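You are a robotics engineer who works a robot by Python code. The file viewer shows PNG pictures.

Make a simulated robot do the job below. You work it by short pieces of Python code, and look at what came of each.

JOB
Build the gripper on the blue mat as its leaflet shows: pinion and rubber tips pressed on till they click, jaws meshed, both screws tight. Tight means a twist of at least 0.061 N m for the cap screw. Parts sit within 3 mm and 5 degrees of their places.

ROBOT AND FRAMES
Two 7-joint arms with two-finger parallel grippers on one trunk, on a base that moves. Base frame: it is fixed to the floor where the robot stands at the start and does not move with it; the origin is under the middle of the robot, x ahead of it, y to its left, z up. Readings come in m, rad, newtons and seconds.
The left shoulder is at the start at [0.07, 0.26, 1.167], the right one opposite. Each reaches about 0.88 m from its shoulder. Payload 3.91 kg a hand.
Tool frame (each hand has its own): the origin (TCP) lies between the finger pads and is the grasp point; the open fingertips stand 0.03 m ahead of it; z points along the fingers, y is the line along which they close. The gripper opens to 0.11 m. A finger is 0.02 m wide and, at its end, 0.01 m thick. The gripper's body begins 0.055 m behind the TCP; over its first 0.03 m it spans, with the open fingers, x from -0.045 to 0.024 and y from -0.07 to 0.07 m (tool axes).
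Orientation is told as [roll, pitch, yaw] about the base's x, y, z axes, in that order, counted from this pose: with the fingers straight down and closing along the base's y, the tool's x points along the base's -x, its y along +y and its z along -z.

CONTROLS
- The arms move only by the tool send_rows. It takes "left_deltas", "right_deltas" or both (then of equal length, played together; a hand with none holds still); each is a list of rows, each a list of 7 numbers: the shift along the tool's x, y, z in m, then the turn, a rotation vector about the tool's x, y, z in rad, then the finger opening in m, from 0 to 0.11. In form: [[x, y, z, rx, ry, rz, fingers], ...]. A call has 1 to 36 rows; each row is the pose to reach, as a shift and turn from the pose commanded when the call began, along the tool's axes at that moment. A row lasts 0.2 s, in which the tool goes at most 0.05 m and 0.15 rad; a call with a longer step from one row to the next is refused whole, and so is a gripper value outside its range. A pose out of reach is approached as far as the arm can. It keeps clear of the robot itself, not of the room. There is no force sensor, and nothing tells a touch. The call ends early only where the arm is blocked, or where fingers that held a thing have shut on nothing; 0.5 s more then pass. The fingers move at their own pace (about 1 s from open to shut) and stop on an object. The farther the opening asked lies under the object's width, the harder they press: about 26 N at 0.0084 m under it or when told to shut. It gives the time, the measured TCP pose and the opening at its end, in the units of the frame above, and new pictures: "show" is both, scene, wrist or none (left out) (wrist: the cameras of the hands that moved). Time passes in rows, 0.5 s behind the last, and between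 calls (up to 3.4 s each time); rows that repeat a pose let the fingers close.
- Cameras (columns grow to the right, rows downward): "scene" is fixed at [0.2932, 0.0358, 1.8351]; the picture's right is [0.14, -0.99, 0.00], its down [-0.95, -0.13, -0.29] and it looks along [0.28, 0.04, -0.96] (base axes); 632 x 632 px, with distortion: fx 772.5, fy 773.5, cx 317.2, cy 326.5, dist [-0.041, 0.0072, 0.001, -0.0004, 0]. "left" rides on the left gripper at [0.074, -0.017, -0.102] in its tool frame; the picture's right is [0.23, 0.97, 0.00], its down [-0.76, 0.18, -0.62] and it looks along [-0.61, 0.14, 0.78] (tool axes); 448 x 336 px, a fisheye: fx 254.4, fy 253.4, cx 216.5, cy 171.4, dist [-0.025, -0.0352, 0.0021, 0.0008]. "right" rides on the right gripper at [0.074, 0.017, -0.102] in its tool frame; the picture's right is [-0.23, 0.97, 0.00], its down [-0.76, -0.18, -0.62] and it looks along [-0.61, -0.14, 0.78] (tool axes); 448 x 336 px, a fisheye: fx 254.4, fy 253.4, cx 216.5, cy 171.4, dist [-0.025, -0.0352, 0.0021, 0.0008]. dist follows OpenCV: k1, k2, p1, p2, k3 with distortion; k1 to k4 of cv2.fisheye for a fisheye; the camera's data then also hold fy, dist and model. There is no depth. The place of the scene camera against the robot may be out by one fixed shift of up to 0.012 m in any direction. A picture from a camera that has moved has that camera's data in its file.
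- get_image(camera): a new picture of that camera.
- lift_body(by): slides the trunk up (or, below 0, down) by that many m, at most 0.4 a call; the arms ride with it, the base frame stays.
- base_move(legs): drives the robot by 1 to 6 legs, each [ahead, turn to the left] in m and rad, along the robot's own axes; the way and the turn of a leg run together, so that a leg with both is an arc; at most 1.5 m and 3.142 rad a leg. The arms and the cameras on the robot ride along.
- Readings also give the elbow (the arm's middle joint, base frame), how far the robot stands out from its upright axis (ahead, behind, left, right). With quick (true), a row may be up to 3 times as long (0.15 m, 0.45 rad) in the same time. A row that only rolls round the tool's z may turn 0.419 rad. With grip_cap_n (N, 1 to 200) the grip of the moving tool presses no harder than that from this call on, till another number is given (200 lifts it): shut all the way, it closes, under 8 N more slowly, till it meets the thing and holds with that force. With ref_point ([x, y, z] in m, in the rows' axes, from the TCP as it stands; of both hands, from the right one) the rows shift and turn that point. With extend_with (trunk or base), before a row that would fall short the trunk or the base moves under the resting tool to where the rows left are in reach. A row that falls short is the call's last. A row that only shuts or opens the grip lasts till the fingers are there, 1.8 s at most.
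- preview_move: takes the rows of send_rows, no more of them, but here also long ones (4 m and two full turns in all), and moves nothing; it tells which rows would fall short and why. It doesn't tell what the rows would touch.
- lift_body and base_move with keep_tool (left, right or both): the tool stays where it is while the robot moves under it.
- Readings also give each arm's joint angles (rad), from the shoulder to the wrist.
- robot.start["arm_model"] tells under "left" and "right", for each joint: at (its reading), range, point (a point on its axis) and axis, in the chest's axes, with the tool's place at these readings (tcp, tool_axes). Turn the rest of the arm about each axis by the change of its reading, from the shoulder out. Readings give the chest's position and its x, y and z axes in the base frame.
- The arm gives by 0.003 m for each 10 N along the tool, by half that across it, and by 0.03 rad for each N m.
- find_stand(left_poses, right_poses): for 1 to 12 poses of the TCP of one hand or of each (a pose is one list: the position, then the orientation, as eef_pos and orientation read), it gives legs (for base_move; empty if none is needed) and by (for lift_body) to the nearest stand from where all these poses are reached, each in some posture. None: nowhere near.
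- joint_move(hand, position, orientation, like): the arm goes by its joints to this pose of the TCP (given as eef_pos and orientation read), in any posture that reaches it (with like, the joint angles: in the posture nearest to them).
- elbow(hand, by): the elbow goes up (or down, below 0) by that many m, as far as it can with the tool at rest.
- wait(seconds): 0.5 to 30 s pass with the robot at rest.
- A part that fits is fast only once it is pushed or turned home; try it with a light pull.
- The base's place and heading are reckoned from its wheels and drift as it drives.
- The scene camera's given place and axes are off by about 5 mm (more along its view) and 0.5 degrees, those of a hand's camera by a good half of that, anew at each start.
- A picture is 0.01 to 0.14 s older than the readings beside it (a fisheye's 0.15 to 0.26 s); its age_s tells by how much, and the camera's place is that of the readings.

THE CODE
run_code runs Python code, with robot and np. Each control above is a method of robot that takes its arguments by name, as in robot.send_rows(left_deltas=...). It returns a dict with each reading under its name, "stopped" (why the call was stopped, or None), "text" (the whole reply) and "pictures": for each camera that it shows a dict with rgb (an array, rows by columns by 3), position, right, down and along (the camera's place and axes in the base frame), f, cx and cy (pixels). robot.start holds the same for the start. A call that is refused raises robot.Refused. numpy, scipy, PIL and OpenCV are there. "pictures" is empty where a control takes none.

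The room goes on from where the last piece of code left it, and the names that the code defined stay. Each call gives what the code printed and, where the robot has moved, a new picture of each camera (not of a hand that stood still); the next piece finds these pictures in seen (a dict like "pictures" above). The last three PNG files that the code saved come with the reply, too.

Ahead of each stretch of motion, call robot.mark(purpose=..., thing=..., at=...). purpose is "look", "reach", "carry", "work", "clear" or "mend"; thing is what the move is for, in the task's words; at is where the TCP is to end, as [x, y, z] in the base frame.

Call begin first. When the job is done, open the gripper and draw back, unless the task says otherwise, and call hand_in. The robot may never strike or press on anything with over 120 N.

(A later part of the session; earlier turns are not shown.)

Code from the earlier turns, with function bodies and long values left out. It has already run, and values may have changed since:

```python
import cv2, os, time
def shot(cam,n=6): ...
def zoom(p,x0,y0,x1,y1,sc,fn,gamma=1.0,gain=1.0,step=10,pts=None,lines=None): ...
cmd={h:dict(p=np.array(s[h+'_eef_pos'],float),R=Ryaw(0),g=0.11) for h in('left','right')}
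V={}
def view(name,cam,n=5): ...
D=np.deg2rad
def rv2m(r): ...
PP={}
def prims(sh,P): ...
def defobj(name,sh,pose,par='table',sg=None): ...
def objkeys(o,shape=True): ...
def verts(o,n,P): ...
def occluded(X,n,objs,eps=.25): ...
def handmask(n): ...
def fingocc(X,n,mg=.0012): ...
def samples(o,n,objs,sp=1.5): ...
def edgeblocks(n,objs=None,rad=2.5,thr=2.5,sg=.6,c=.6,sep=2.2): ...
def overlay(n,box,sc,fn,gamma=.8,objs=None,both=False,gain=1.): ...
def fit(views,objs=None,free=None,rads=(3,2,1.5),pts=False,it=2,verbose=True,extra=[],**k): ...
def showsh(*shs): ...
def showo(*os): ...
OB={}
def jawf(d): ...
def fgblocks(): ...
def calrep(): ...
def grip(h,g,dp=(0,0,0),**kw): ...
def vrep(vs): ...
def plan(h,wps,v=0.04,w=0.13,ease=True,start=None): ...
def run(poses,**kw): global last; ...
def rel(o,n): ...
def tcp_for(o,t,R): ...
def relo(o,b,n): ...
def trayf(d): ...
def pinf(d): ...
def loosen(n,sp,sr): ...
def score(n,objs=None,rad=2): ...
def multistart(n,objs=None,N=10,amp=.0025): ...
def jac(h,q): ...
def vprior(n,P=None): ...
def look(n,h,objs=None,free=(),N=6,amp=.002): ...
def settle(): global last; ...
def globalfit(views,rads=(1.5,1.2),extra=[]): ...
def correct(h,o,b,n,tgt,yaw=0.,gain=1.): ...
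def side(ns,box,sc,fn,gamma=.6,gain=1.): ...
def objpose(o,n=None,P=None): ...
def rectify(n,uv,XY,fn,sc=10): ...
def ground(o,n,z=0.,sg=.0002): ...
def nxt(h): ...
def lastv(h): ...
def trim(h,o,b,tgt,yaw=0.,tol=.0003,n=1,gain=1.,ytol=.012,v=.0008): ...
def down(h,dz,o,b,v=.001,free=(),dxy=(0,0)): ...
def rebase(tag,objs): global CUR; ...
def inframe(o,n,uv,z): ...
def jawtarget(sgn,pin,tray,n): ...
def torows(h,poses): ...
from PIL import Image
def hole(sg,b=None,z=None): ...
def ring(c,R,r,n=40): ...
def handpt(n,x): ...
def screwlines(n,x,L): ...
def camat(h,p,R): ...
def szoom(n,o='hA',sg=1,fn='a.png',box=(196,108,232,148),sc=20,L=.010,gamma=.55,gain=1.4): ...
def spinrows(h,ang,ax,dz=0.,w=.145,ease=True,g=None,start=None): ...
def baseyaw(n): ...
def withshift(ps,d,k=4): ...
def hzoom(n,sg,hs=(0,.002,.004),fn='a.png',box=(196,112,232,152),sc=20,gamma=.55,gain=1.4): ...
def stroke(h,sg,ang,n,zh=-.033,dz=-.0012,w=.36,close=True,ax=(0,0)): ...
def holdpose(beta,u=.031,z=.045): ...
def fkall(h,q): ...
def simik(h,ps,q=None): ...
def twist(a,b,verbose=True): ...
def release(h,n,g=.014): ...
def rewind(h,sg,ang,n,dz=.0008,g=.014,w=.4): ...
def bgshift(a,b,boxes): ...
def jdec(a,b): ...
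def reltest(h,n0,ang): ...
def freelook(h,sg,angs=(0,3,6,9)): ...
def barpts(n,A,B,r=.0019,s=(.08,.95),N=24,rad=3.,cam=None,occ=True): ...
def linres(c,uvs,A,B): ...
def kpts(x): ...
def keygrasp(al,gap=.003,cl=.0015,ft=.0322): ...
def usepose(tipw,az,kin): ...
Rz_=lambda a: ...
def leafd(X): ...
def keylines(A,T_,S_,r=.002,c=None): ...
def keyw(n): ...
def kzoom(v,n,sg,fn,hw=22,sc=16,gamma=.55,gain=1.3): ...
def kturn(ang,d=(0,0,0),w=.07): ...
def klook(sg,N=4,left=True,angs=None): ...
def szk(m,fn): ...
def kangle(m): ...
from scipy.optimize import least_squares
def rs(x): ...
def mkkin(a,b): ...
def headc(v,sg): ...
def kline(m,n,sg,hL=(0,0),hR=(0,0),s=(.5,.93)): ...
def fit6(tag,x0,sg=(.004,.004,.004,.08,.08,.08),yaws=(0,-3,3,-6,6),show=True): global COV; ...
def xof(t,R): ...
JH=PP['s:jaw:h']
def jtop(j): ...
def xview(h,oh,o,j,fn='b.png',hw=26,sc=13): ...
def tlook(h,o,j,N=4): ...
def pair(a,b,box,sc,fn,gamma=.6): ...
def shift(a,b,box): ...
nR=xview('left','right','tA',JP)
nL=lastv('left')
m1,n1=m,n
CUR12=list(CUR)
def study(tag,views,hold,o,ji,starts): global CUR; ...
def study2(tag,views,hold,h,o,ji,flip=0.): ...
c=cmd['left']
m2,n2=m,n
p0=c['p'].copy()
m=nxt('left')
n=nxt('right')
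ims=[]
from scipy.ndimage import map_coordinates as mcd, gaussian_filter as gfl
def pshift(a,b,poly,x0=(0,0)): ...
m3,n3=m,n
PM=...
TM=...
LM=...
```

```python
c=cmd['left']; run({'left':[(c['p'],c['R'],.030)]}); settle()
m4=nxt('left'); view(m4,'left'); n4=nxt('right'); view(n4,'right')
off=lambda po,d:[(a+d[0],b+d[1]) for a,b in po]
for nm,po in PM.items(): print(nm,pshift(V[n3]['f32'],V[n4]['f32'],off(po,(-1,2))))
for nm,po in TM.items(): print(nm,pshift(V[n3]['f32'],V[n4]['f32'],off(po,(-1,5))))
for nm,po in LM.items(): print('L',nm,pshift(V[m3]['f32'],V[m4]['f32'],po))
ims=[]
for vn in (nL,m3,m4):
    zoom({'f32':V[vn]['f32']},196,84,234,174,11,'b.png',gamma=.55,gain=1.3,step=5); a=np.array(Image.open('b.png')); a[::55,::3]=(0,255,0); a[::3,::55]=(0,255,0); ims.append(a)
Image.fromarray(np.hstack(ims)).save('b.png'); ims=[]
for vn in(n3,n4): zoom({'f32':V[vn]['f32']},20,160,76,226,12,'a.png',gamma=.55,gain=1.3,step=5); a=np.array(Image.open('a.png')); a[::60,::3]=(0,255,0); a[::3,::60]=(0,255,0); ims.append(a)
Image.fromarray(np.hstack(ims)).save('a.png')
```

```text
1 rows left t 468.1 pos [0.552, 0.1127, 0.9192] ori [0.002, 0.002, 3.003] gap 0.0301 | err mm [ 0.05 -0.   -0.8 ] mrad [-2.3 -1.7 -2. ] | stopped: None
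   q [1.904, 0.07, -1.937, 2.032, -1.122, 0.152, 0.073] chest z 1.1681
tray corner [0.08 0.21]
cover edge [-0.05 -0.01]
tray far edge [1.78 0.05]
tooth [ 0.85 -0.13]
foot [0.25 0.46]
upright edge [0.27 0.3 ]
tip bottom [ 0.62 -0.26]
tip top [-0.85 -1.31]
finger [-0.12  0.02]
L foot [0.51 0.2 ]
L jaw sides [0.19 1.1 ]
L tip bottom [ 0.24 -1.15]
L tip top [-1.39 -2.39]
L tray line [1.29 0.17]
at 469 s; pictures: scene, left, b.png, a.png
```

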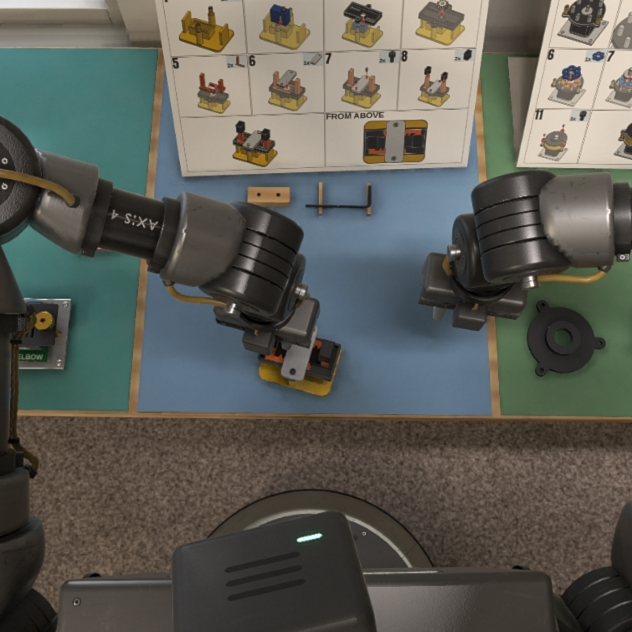

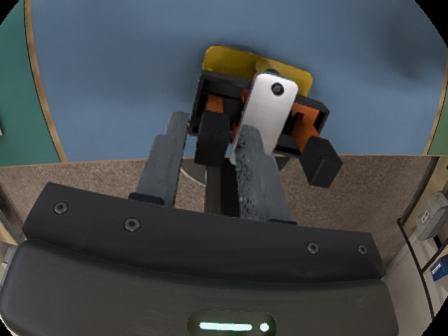

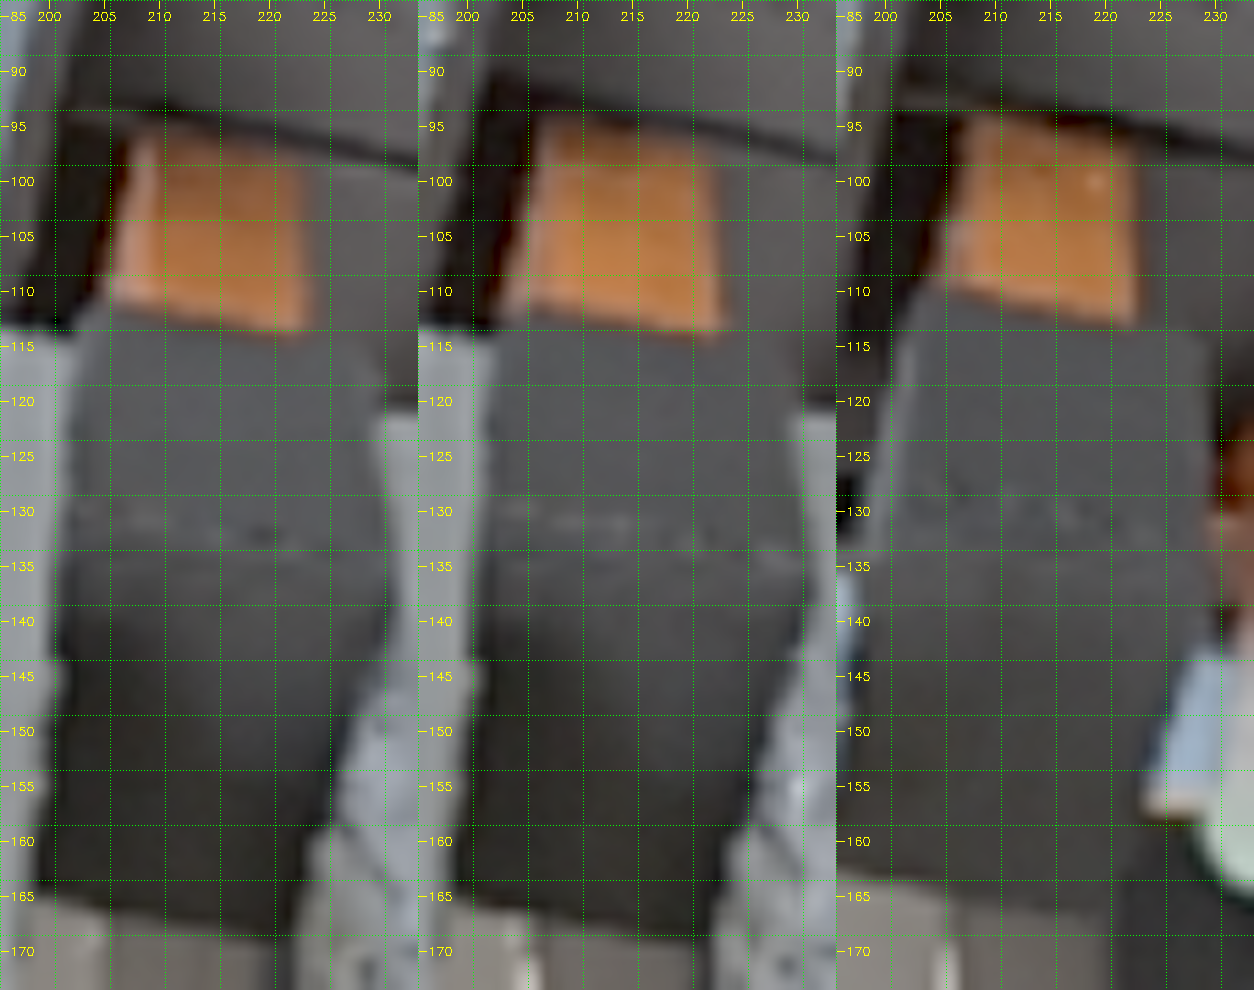

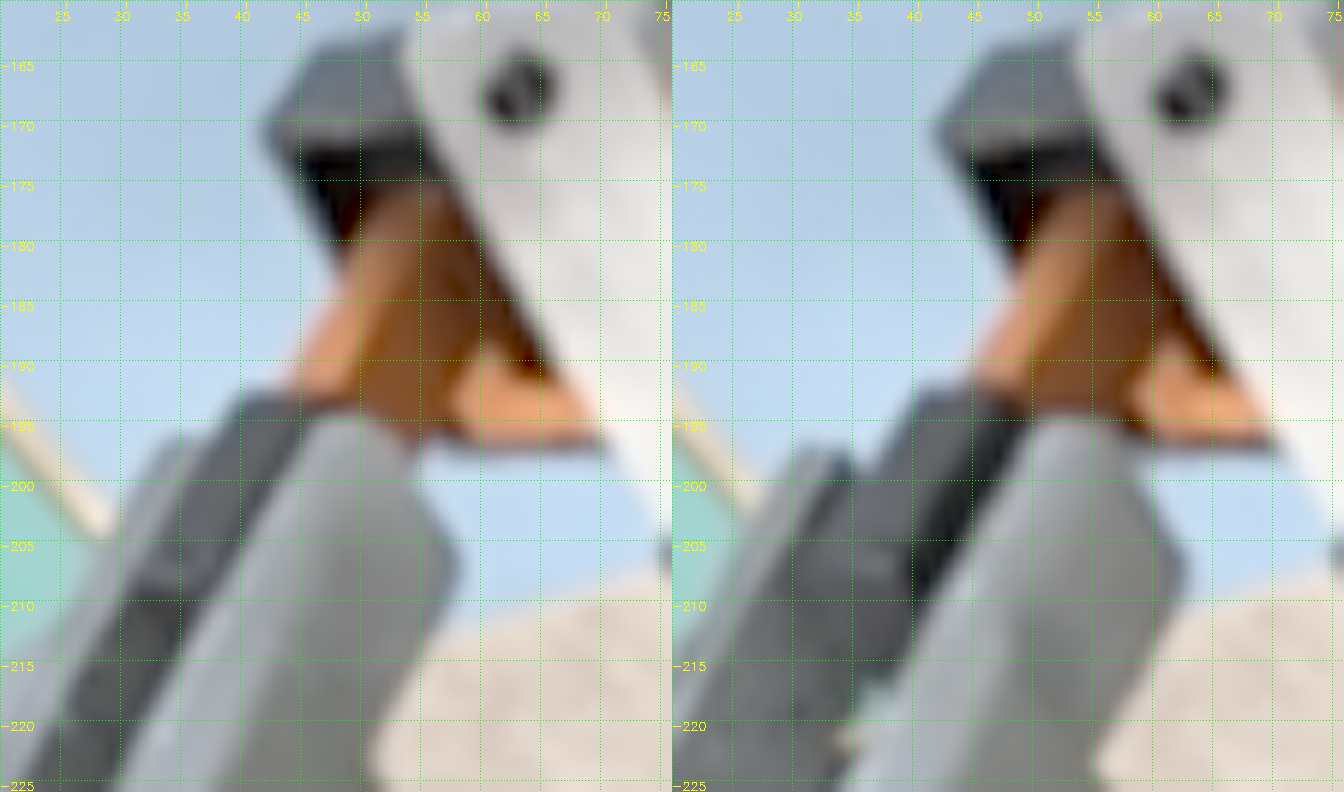

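```python
c=cmd['left']; robot.mark(purpose='work',thing='light pull on rubber tip of left jaw',at=list(map(float,c['p']+[0,0,.002])))
run({'left':[(c['p'],c['R'],0.)]}); settle()
m5=nxt('left'); view(m5,'left',9); n5=nxt('right'); view(n5,'right',9)
run({'left':[(c['p']+[0,0,dz],c['R'],0.) for dz in(.0005,.001,.0015)]}); settle()
m6=nxt('left'); view(m6,'left',9); n6=nxt('right'); view(n6,'right',9)
def cmpv(ma,na,mb,nb):
    for nm,po in PM.items(): print(nm,pshift(V[na]['f32'],V[nb]['f32'],off(po,(-1,2))))
    for nm,po in TM.items(): print(nm,pshift(V[na]['f32'],V[nb]['f32'],off(po,(-1,5))))
    for nm,po in LM.items(): print('L',nm,pshift(V[ma]['f32'],V[mb]['f32'],po))
    ims=[]
    for vn in (ma,mb):
        zoom({'f32':V[vn]['f32']},190,76,246,130,12,'b.png',gamma=.55,gain=1.3,step=5); a=np.array(Image.open('b.png')); a[::60,::3]=(0,255,0); a[::3,::60]=(0,255,0); ims.append(a)
    Image.fromarray(np.hstack(ims)).save('b.png'); ims=[]
    for vn in(na,nb): zoom({'f32':V[vn]['f32']},26,160,76,216,12,'a.png',gamma=.55,gain=1.3,step=5); a=np.array(Image.open('a.png')); a[::60,::3]=(0,255,0); a[::3,::60]=(0,255,0); ims.append(a)
    Image.fromarray(np.hstack(ims)).save('a.png')
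LM['tray corner']=[(196,68),(215,68),(215,84),(196,84)]
cmpv(m5,n5,m6,n6)
```

```text
1 rows left t 469.4 pos [0.5523, 0.1127, 0.9189] ori [0.002, 0.002, 3.003] gap 0.0154 | err mm [ 0.35 -0.   -1.1 ] mrad [-2.3 -1.7 -2. ] | stopped: None
   q [1.902, 0.07, -1.937, 2.03, -1.122, 0.152, 0.072] chest z 1.1681
3 rows left t 470.6 pos [0.5508, 0.1131, 0.9198] ori [0.002, 0.003, 3.003] gap 0.0153 | err mm [-1.15  0.4  -1.7 ] mrad [-2.4 -2.7 -2. ] | stopped: None
   q [1.906, 0.07, -1.936, 2.033, -1.122, 0.15, 0.077] chest z 1.1681
tray corner [0.08 0.15]
cover edge [-0.01  0.15]
tray far edge [0.24 0.17]
tooth [0.07 0.6 ]
foot [0.16 0.33]
upright edge [0.13 0.48]
tip bottom [0.25 0.92]
tip top [-0.23  1.  ]
finger [0.04 0.83]
L foot [0.07 0.48]
L jaw sides [ 0.06 -0.11]
L tip bottom [-0.27 -0.06]
L tip top [0.08 0.02]
L tray line [-1.3  -1.28]
L tray corner [-0.07 -0.78]
at 471 s; pictures: scene, left, b.png, a.png
```

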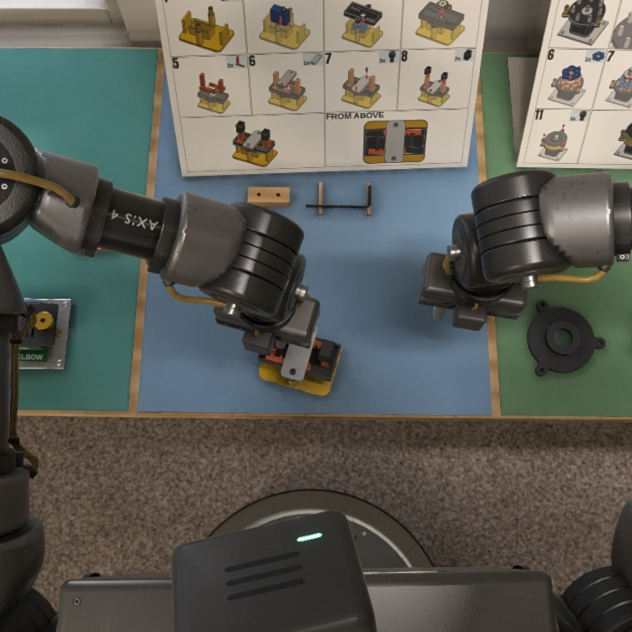

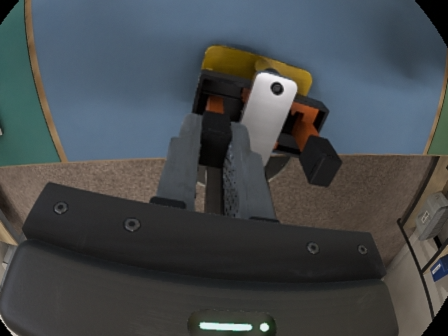

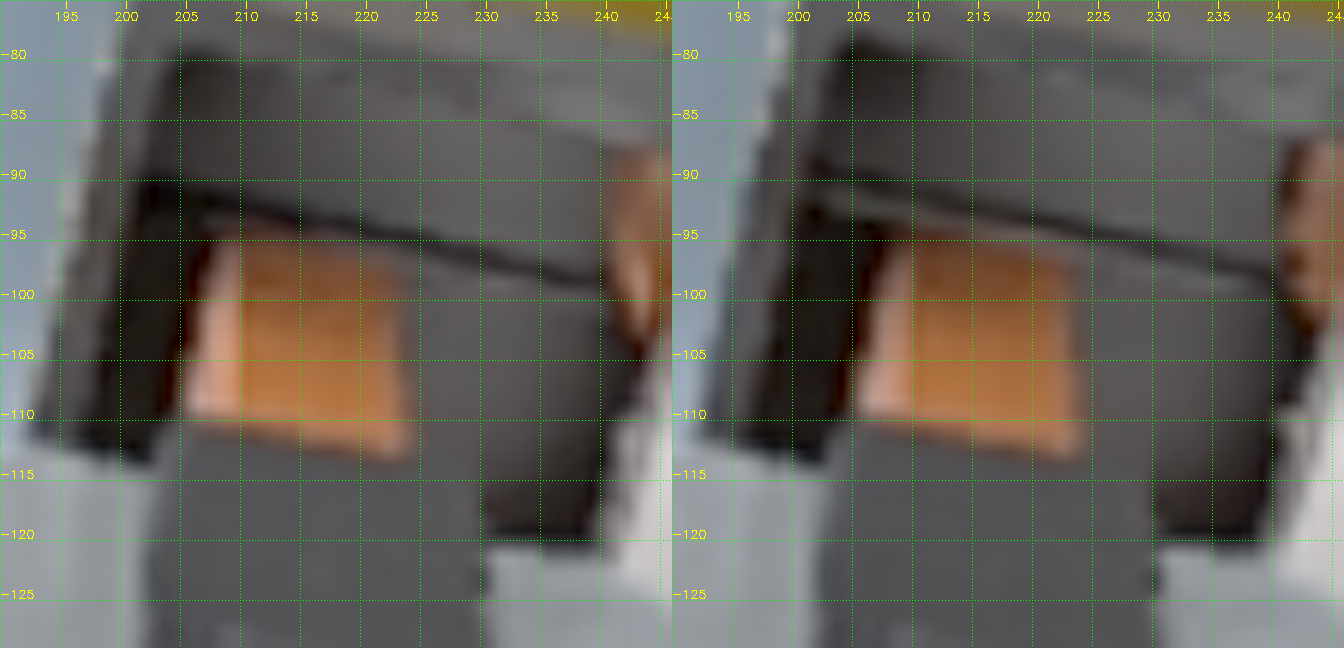

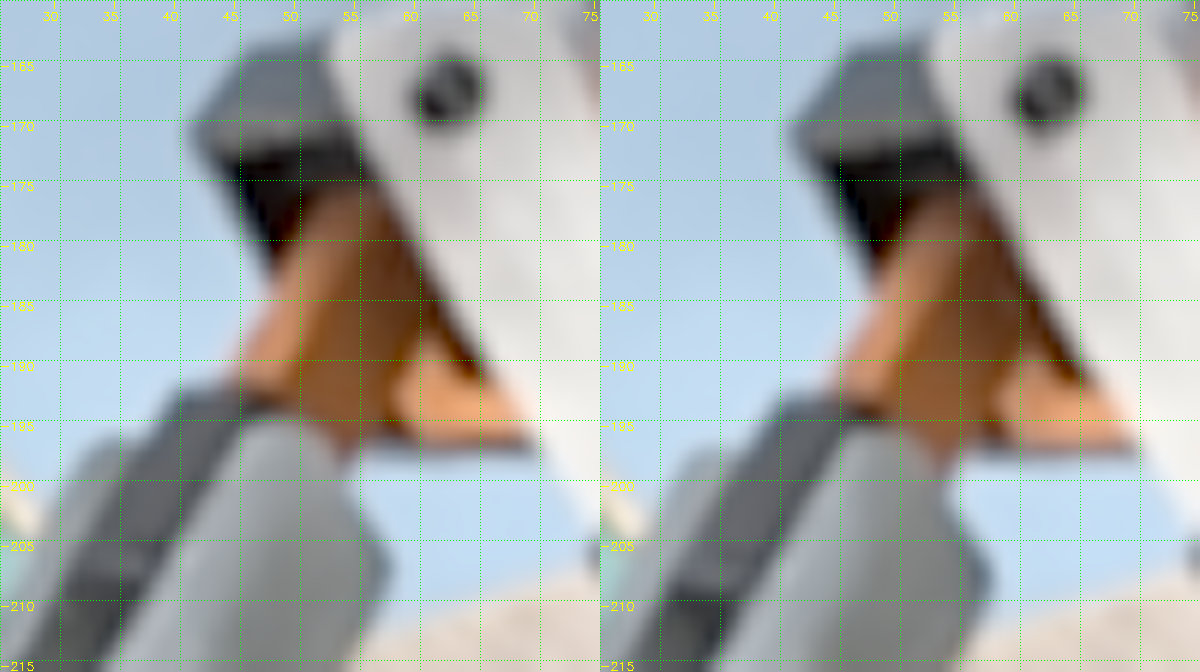

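```python
c=cmd['left']
run({'left':[(c['p']+[0,0,dz],c['R'],0.) for dz in(.0008,.0016,.0025)]}); settle()
m7=nxt('left'); view(m7,'left',9); n7=nxt('right'); view(n7,'right',9)
cmpv(m5,n5,m7,n7)
for tg,(a,b) in zip((25,26,27),((m5,n5),(m6,n6),(m7,n7))):
    study(tg,[a,b],a,'tA',2,[[-4,4.5,0,0,0,-.7],[-4.5,5,1,1,1,-.7],[-5.5,5,1,1,2,-.7]]); print('  tip in tray',np.round(relo('tA','tray_%d'%tg,a)*1e3,1))
```

```text
3 rows left t 472.2 pos [0.5524, 0.1114, 0.9219] ori [0.001, 0.003, 3.003] gap 0.0153 | err mm [ 0.45 -1.3  -2.1 ] mrad [-1.4 -2.8 -2. ] | stopped: None
   q [1.911, 0.07, -1.93, 2.033, -1.126, 0.159, 0.079] chest z 1.1681
tray corner [-0.84  1.13]
cover edge [-0.84  0.54]
tray far edge [-1.03  1.63]
tooth [-1.04  1.96]
foot [-1.08  1.67]
upright edge [-0.75  1.66]
tip bottom [-0.73  2.65]
tip top [0.06 0.3 ]
finger [-0.94  2.76]
L foot [-0.48 -1.55]
L jaw sides [-0.27 -1.91]
L tip bottom [-0.66 -0.  ]
L tip top [ 0.25 -0.02]
L tray line [-1.   -1.75]
L tray corner [-1.25 -1.52]
[1178, 1170, 1166]
base [545.8  78.8  -0.5] [ -0.3   0.4 -98. ] jaw [-35.9   0.9   5.8] [ 1.   0.2 -0.4]
  tip on jaw [0.62 0.26] depth 21.57 [-0.6  0.2  0.8]
  tip in tray [-35.1   0.5  41.    6.4   7.6   7. ]
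[1136, 1133, 1124]
base [546.   78.7  -0.2] [ -0.3   0.5 -98.1] jaw [-35.7   0.1   5.8] [ 0.4  0.4 -2.5]
  tip on jaw [0.67 0.07] depth 21.09 [0.1 0.1 3. ]
  tip in tray [-34.8  -0.1  41.5   9.9   7.6   7.6]
[1271, 1265, 1249]
base [545.3  79.4   1.5] [  0.6   2.  -97.7] jaw [-35.5   0.4   5.4] [ 1.2 -0.2 -2.7]
  tip on jaw [ 1.07 -0.47] depth 19.42 [0.9 0.1 2.9]
  tip in tray [-34.6  -0.9  42.7  37.   -2.5   3.2]
at 473 s; pictures: scene, left, b.png, a.png
```

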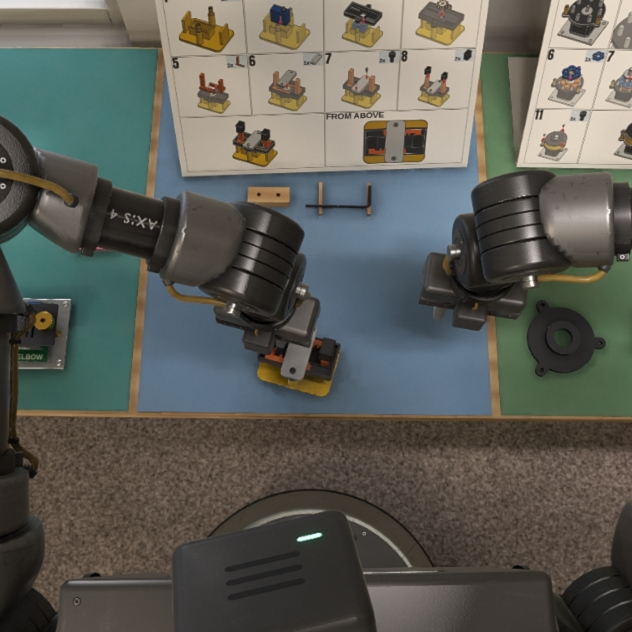

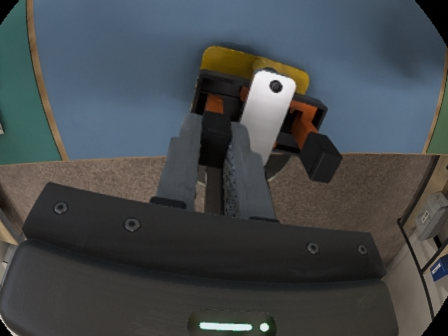

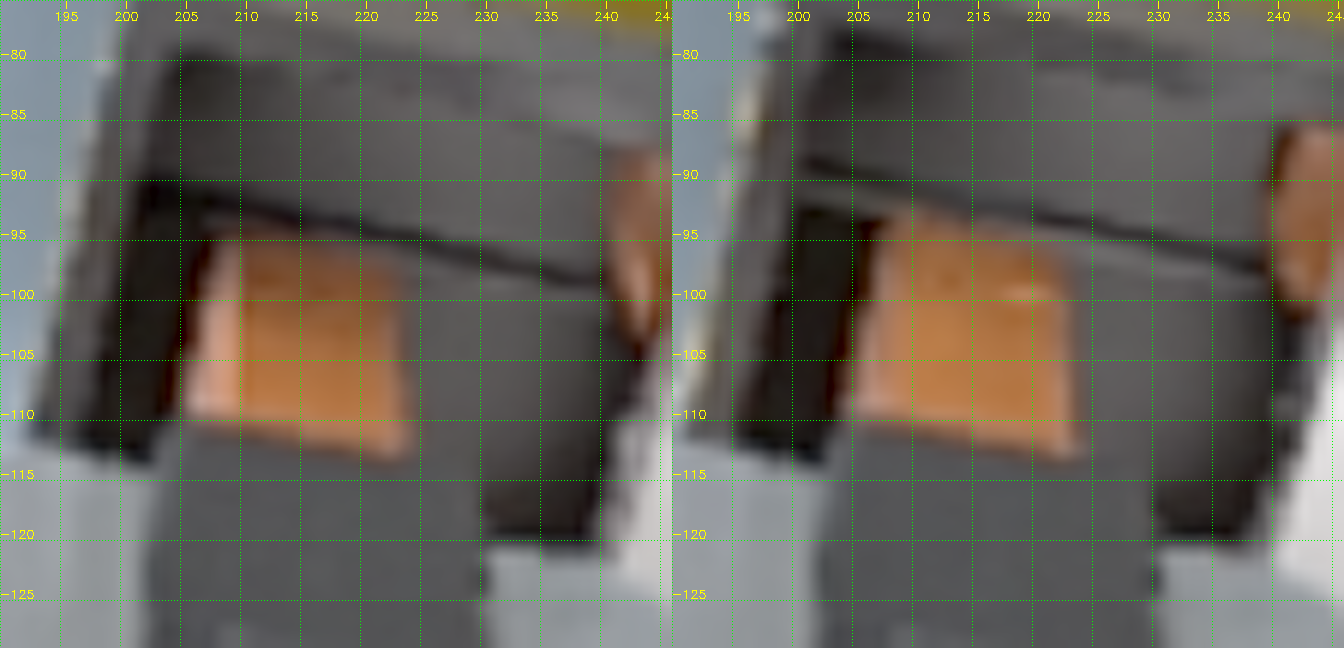

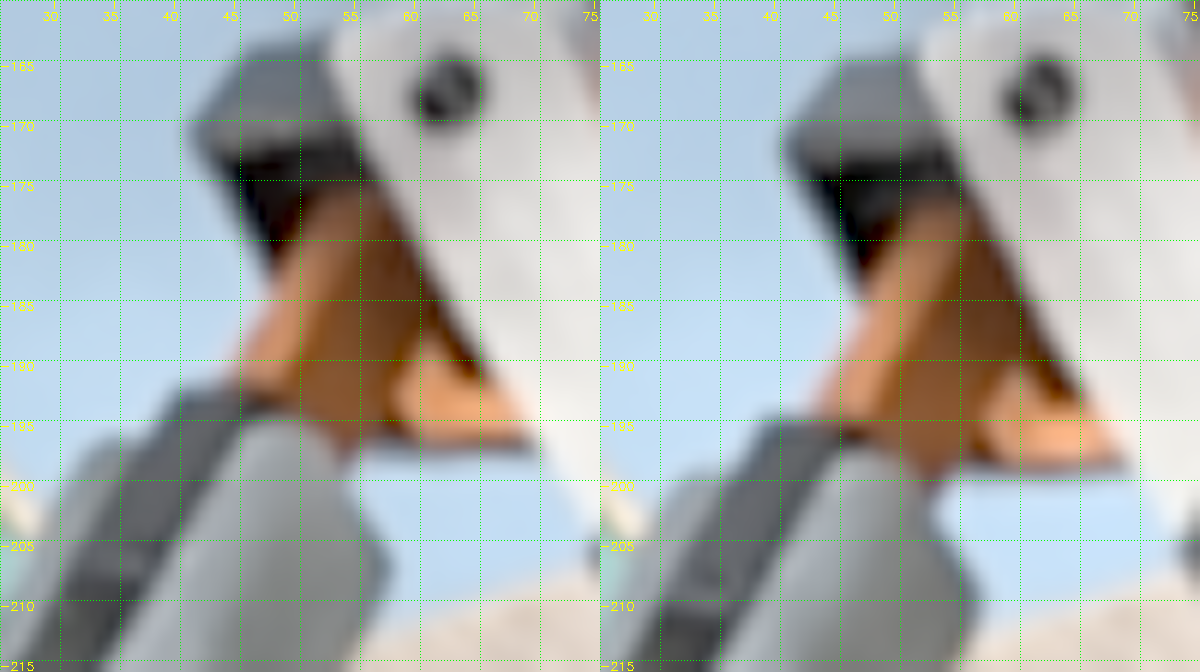

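```python
tb,Rb=objpose('base_27'); Yb=Rz_(PP['o:base_27:5']); piv=tb+Rb@[-.015,-.012,.056]
def lean(roll,pitch,dz=0.,n=5):
    c=cmd['left']; rv=Yb@np.array([D(roll),D(pitch),0]); ps=[]
    for i in range(1,n+1):
        Q=rv2m(rv*i/n); ps.append((piv+Q@(c['p']-piv)+[0,0,dz*i/n],Q@c['R'],0.))
    print(np.round((ps[-1][0]-c['p'])*1e3,1)); run({'left':ps}); settle()
    a=nxt('left'); view(a,'left',9); b=nxt('right'); view(b,'right',9)
    for nm in('foot','jaw sides','tip bottom','tip top'): print('L',nm,pshift(V[m5]['f32'],V[a]['f32'],LM[nm]))
    pair(V[m5]['f32'],V[a]['f32'],(190,76,246,130),12,'b.png',gamma=.5); pair(V[n5]['f32'],V[b]['f32'],(20,110,140,230),5,'a.png')
    return a,b
CL0=dict(cmd['left'])
print('m4->m5',[pshift(V[m4]['f32'],V[m5]['f32'],LM[nm]) for nm in('foot','jaw sides','tip bottom','tip top')])
m8,n8=lean(5,2.5)
study(28,[m8,n8],m8,'tA',2,[[-4,4.5,0,0,0,-.7],[-4.5,5,1,1,1,-.7],[-5.5,5,1,1,2,-.7]]); print('  tip in tray',np.round(relo('tA','tray_28',m8)*1e3,1))
```

```text
m4->m5 [array([-0.11,  0.73]), array([0.04, 1.33]), array([-1.34,  0.27]), array([-0.23,  0.54])]
[-6.1 -2.1  1.6]
5 rows left t 473.9 pos [0.5447, 0.1086, 0.9261] ori [-0.046, 0.082, 3.002] gap 0.0153 | err mm [-1.11 -2.01  0.52] mrad [ 2.8  4.8 -0.9] | stopped: None
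   q [1.936, 0.026, -1.927, 2.103, -1.155, 0.075, 0.18] chest z 1.1681
L foot [-0.25 -0.56]
L jaw sides [ 0.26 -3.43]
L tip bottom [0.22 0.6 ]
L tip top [ 0.09 -0.04]
[1281, 1262, 1249]
base [545.7  80.8   2.9] [  2.7  -0.1 -98.1] jaw [-35.5   0.5   6. ] [ 1.6 -1.1 -2.3]
  tip on jaw [ 1.9  -1.37] depth 19.8 [3.2 1.3 2.9]
  tip in tray [-34.4  -2.   42.9  84.8   1.3  11.8]
at 474 s; pictures: scene, left, b.png, a.png
```

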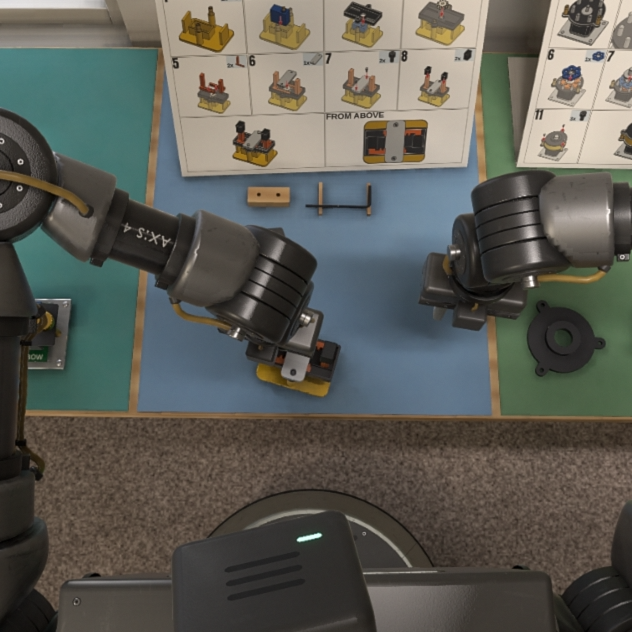

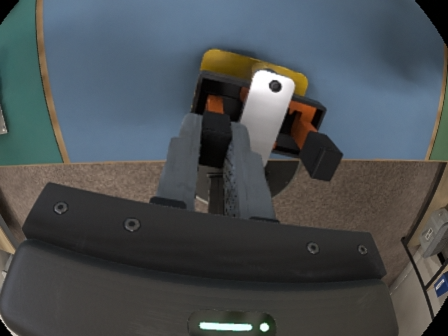

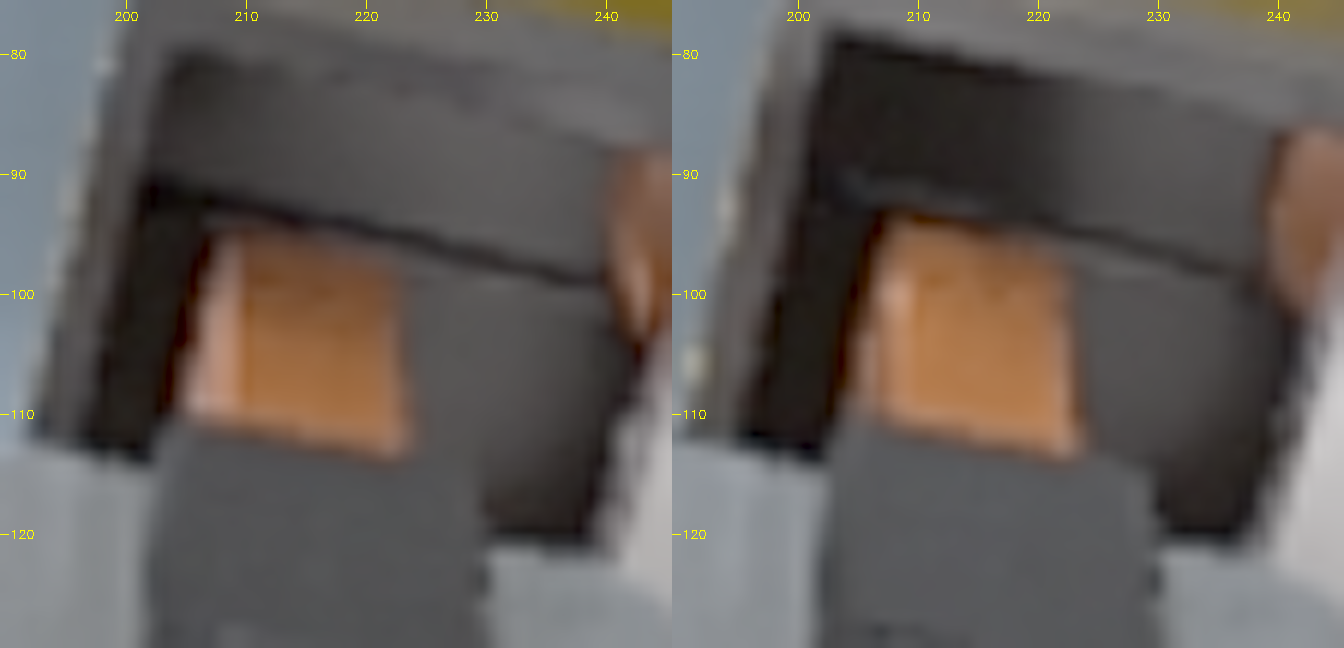

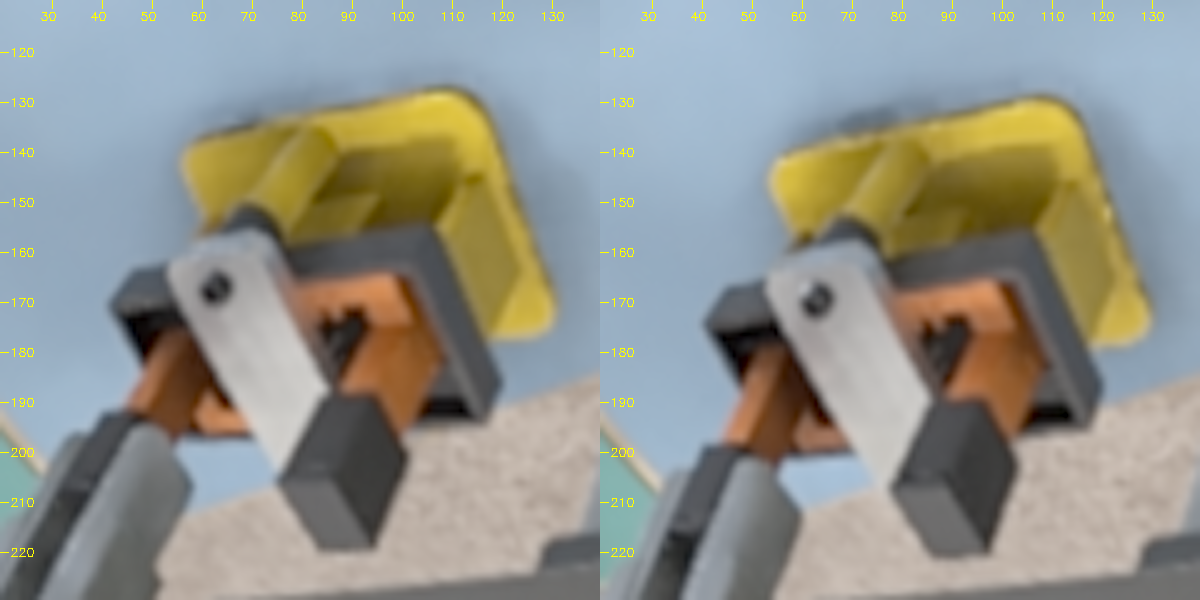

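```python
c=cmd['left']; xy=CL0['p'][:2]+[-.0004,.002]
robot.mark(purpose='work',thing='press rubber tip home on left jaw',at=[float(xy[0]),float(xy[1]),.918])
ps=plan('left',[(np.r_[xy,.9195],CL0['R'],0.)],v=.002,w=.02,ease=False)+[(np.r_[xy,z],CL0['R'],0.) for z in(.917,.914,.911,.908,.905,.902)]
run({'left':ps}); settle()
m9=nxt('left'); view(m9,'left',5); n9=nxt('right'); view(n9,'right',5)
for nm in('foot','jaw sides','tip bottom','tip top','tray corner'): print('L',nm,pshift(V[nL]['f32'],V[m9]['f32'],LM[nm]),pshift(V[m5]['f32'],V[m9]['f32'],LM[nm]))
pair(V[nL]['f32'],V[m9]['f32'],(190,76,246,176),9,'b.png',gamma=.5)
study(29,[m9,n9],m9,'tA',2,[[-4.5,6.5,0,0,0,-.7],[-4,5.5,0,0,0,-.7]]); print('  tip in tray',np.round(relo('tA','tray_29',m9)*1e3,1))
```

```text
11 rows left t 477.1 pos [0.5519, 0.1142, 0.914] ori [0.002, 0.003, 3.007] gap 0.0153 | err mm [ 0.35 -0.5  12.  ] mrad [-2.4 -2.7  2. ] | stopped: None
   q [1.895, 0.072, -1.951, 2.028, -1.112, 0.136, 0.072] chest z 1.1675
L foot [-0.43  2.58] [-0.32  3.62]
L jaw sides [-0.18  1.36] [ 0.52 -0.54]
L tip bottom [-0.07  2.47] [-0.51  2.97]
L tip top [0.02 3.08] [-0.07  4.32]
L tray corner [-2.6   1.78] [-2.55  2.68]
[1142, 1135]
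base [545.1  81.   -1.1] [ -0.4   0.6 -97.8] jaw [-36.1  -0.    4.7] [ 0.2  0.1 -0.7]
  tip on jaw [2.13 1.51] depth 24.8 [0.6 0.3 1.1]
  tip in tray [-33.9   1.3  36.6  13.    7.5   5.9]
at 478 s; pictures: scene, left, b.png
```

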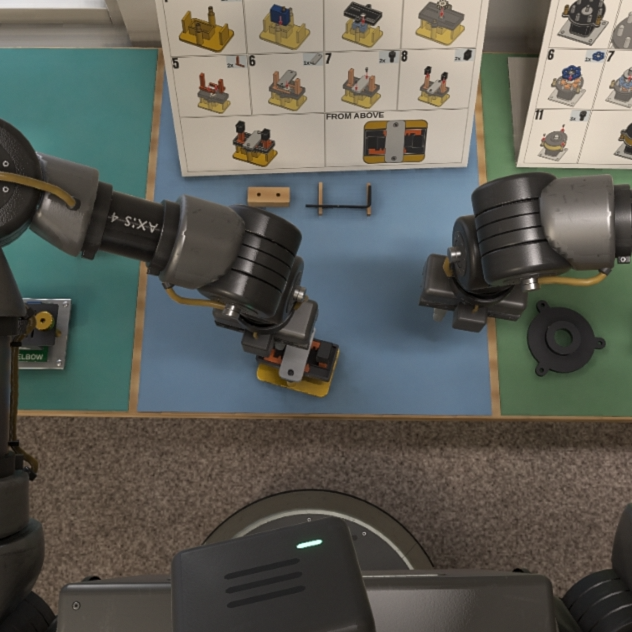

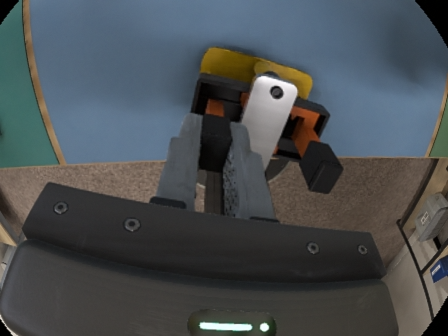

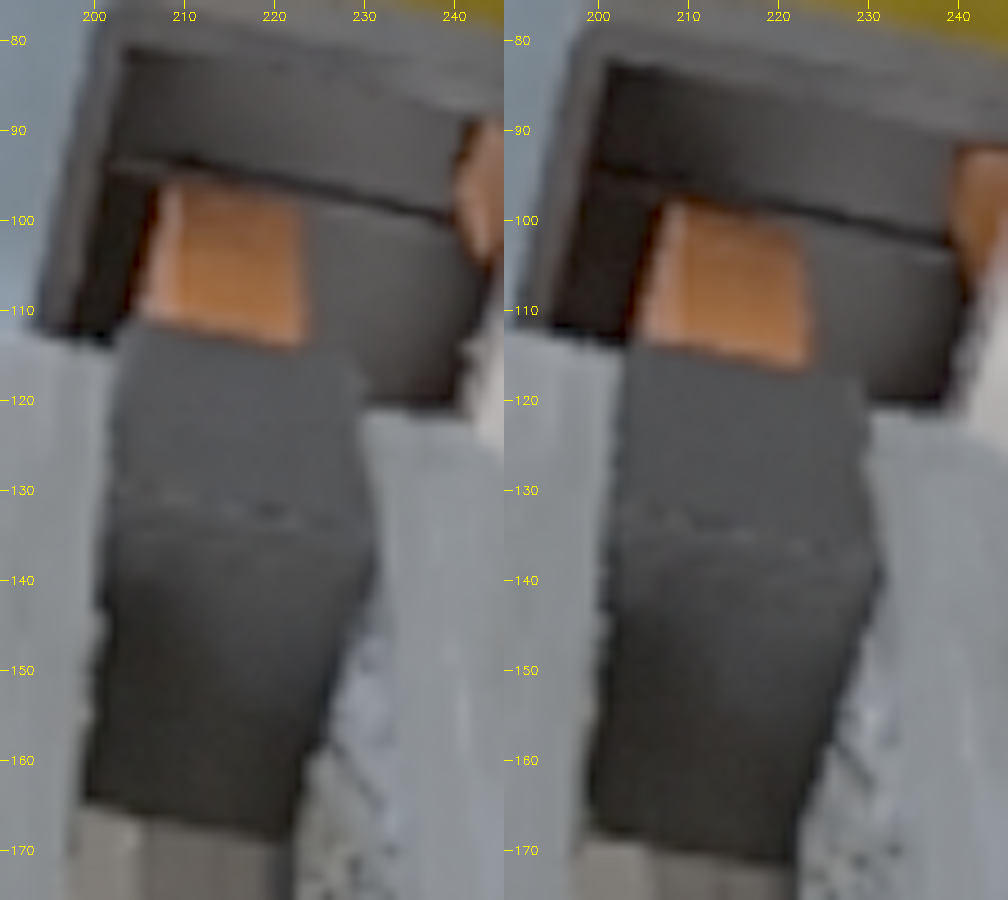

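```python
acc=np.mean([V[k]['f32'] for k in('S18','S19')]+[shot('scene',9)['f32']][:0],0)
zoom({'f32':V['S19']['f32']},355,112,435,170,14,'a.png',gamma=.7,gain=1.2,step=5)
zoom({'f32':V['R103']['f32']},320,80,448,270,5,'b.png',gamma=.7)
zoom({'f32':V['S19']['f32']},155,0,495,180,4,'c.png',gamma=.8)
```

```text
at 478 s; pictures: a.png, b.png, c.png
```

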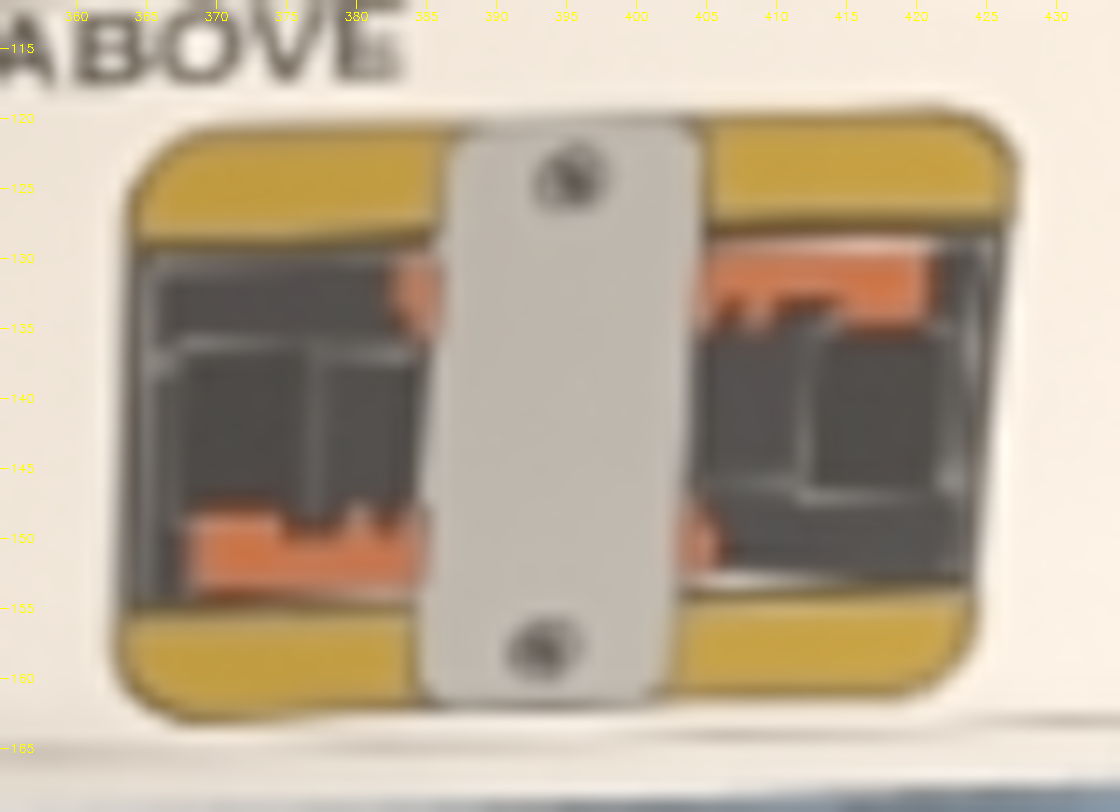

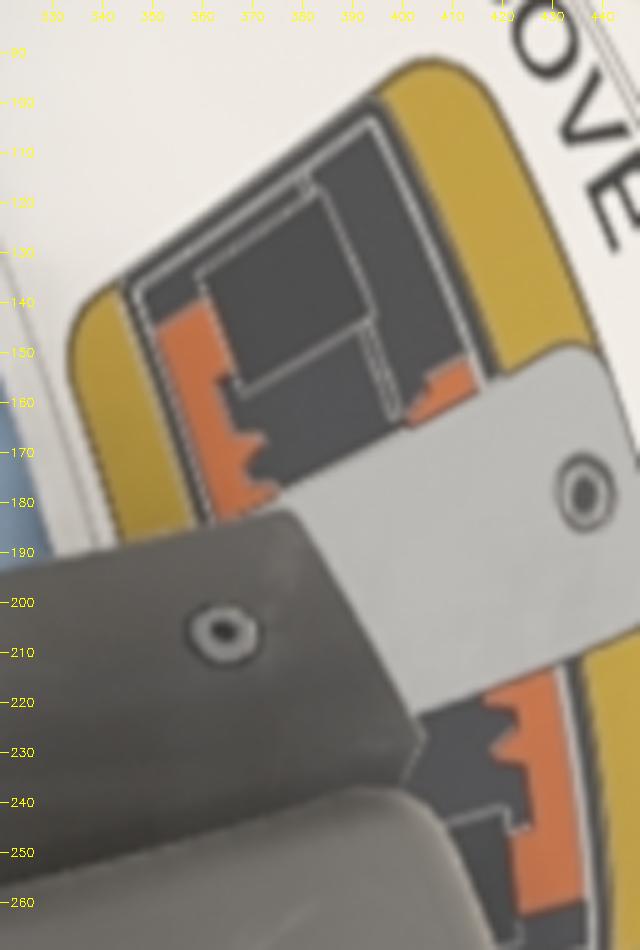

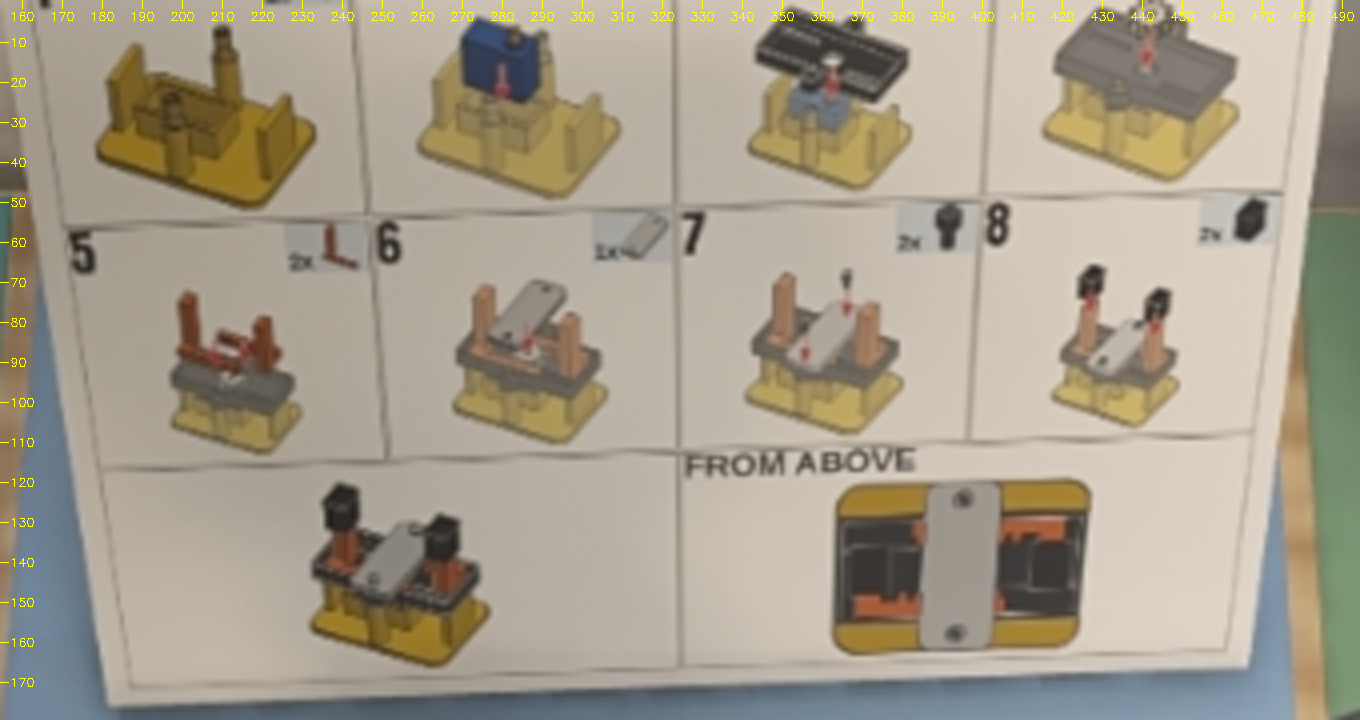

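```python
c=cmd['left']; uo=-Yb[:,0]; p=np.r_[c['p'][:2],.9155]
robot.mark(purpose='work',thing='left jaw to its place',at=list(map(float,p+uo*.0018)))
run({'left':[(np.r_[c['p'][:2],z],c['R'],0.) for z in(.907,.912,.915)]+[(p+uo*d,c['R'],0.) for d in(.0006,.0012,.0018)]}); settle()
ma=nxt('left'); view(ma,'left',5); na=nxt('right'); view(na,'right',5)
study(30,[ma,na],ma,'tA',2,[[-5,7,0,0,0,-.4],[-4.5,7.5,0,0,0,-.7]]); print('  tip in tray',np.round(relo('tA','tray_30',ma)*1e3,1))
for nm in('foot','tip bottom','tray corner'): print('L',nm,pshift(V[m9]['f32'],V[ma]['f32'],LM[nm]))
pair(V[m9]['f32'],V[ma]['f32'],(180,40,360,200),4,'b.png',gamma=.5)
```

```text
6 rows left t 479.9 pos [0.5517, 0.1158, 0.9157] ori [0.001, -0.001, 3.004] gap 0.0153 | err mm [-0.09 -0.69  0.2 ] mrad [-0.9  1.1 -1. ] | stopped: None
   q [1.899, 0.079, -1.946, 2.039, -1.115, 0.143, 0.072] chest z 1.1674
[1202, 1196]
base [544.7  82.   -0.6] [ -0.4   0.2 -98.4] jaw [-37.    0.2   6.1] [-0.5  1.7 -0.4]
  tip on jaw [0.18 0.  ] depth 24.56 [ 0.6 -1.1  1.3]
  tip in tray [-35.9   0.5  38.3   1.   10.1  15.1]
L foot [ 0.2  -2.29]
L tip bottom [0.25 0.08]
L tray corner [ 3.55 -1.52]
at 480 s; pictures: scene, left, b.png
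```

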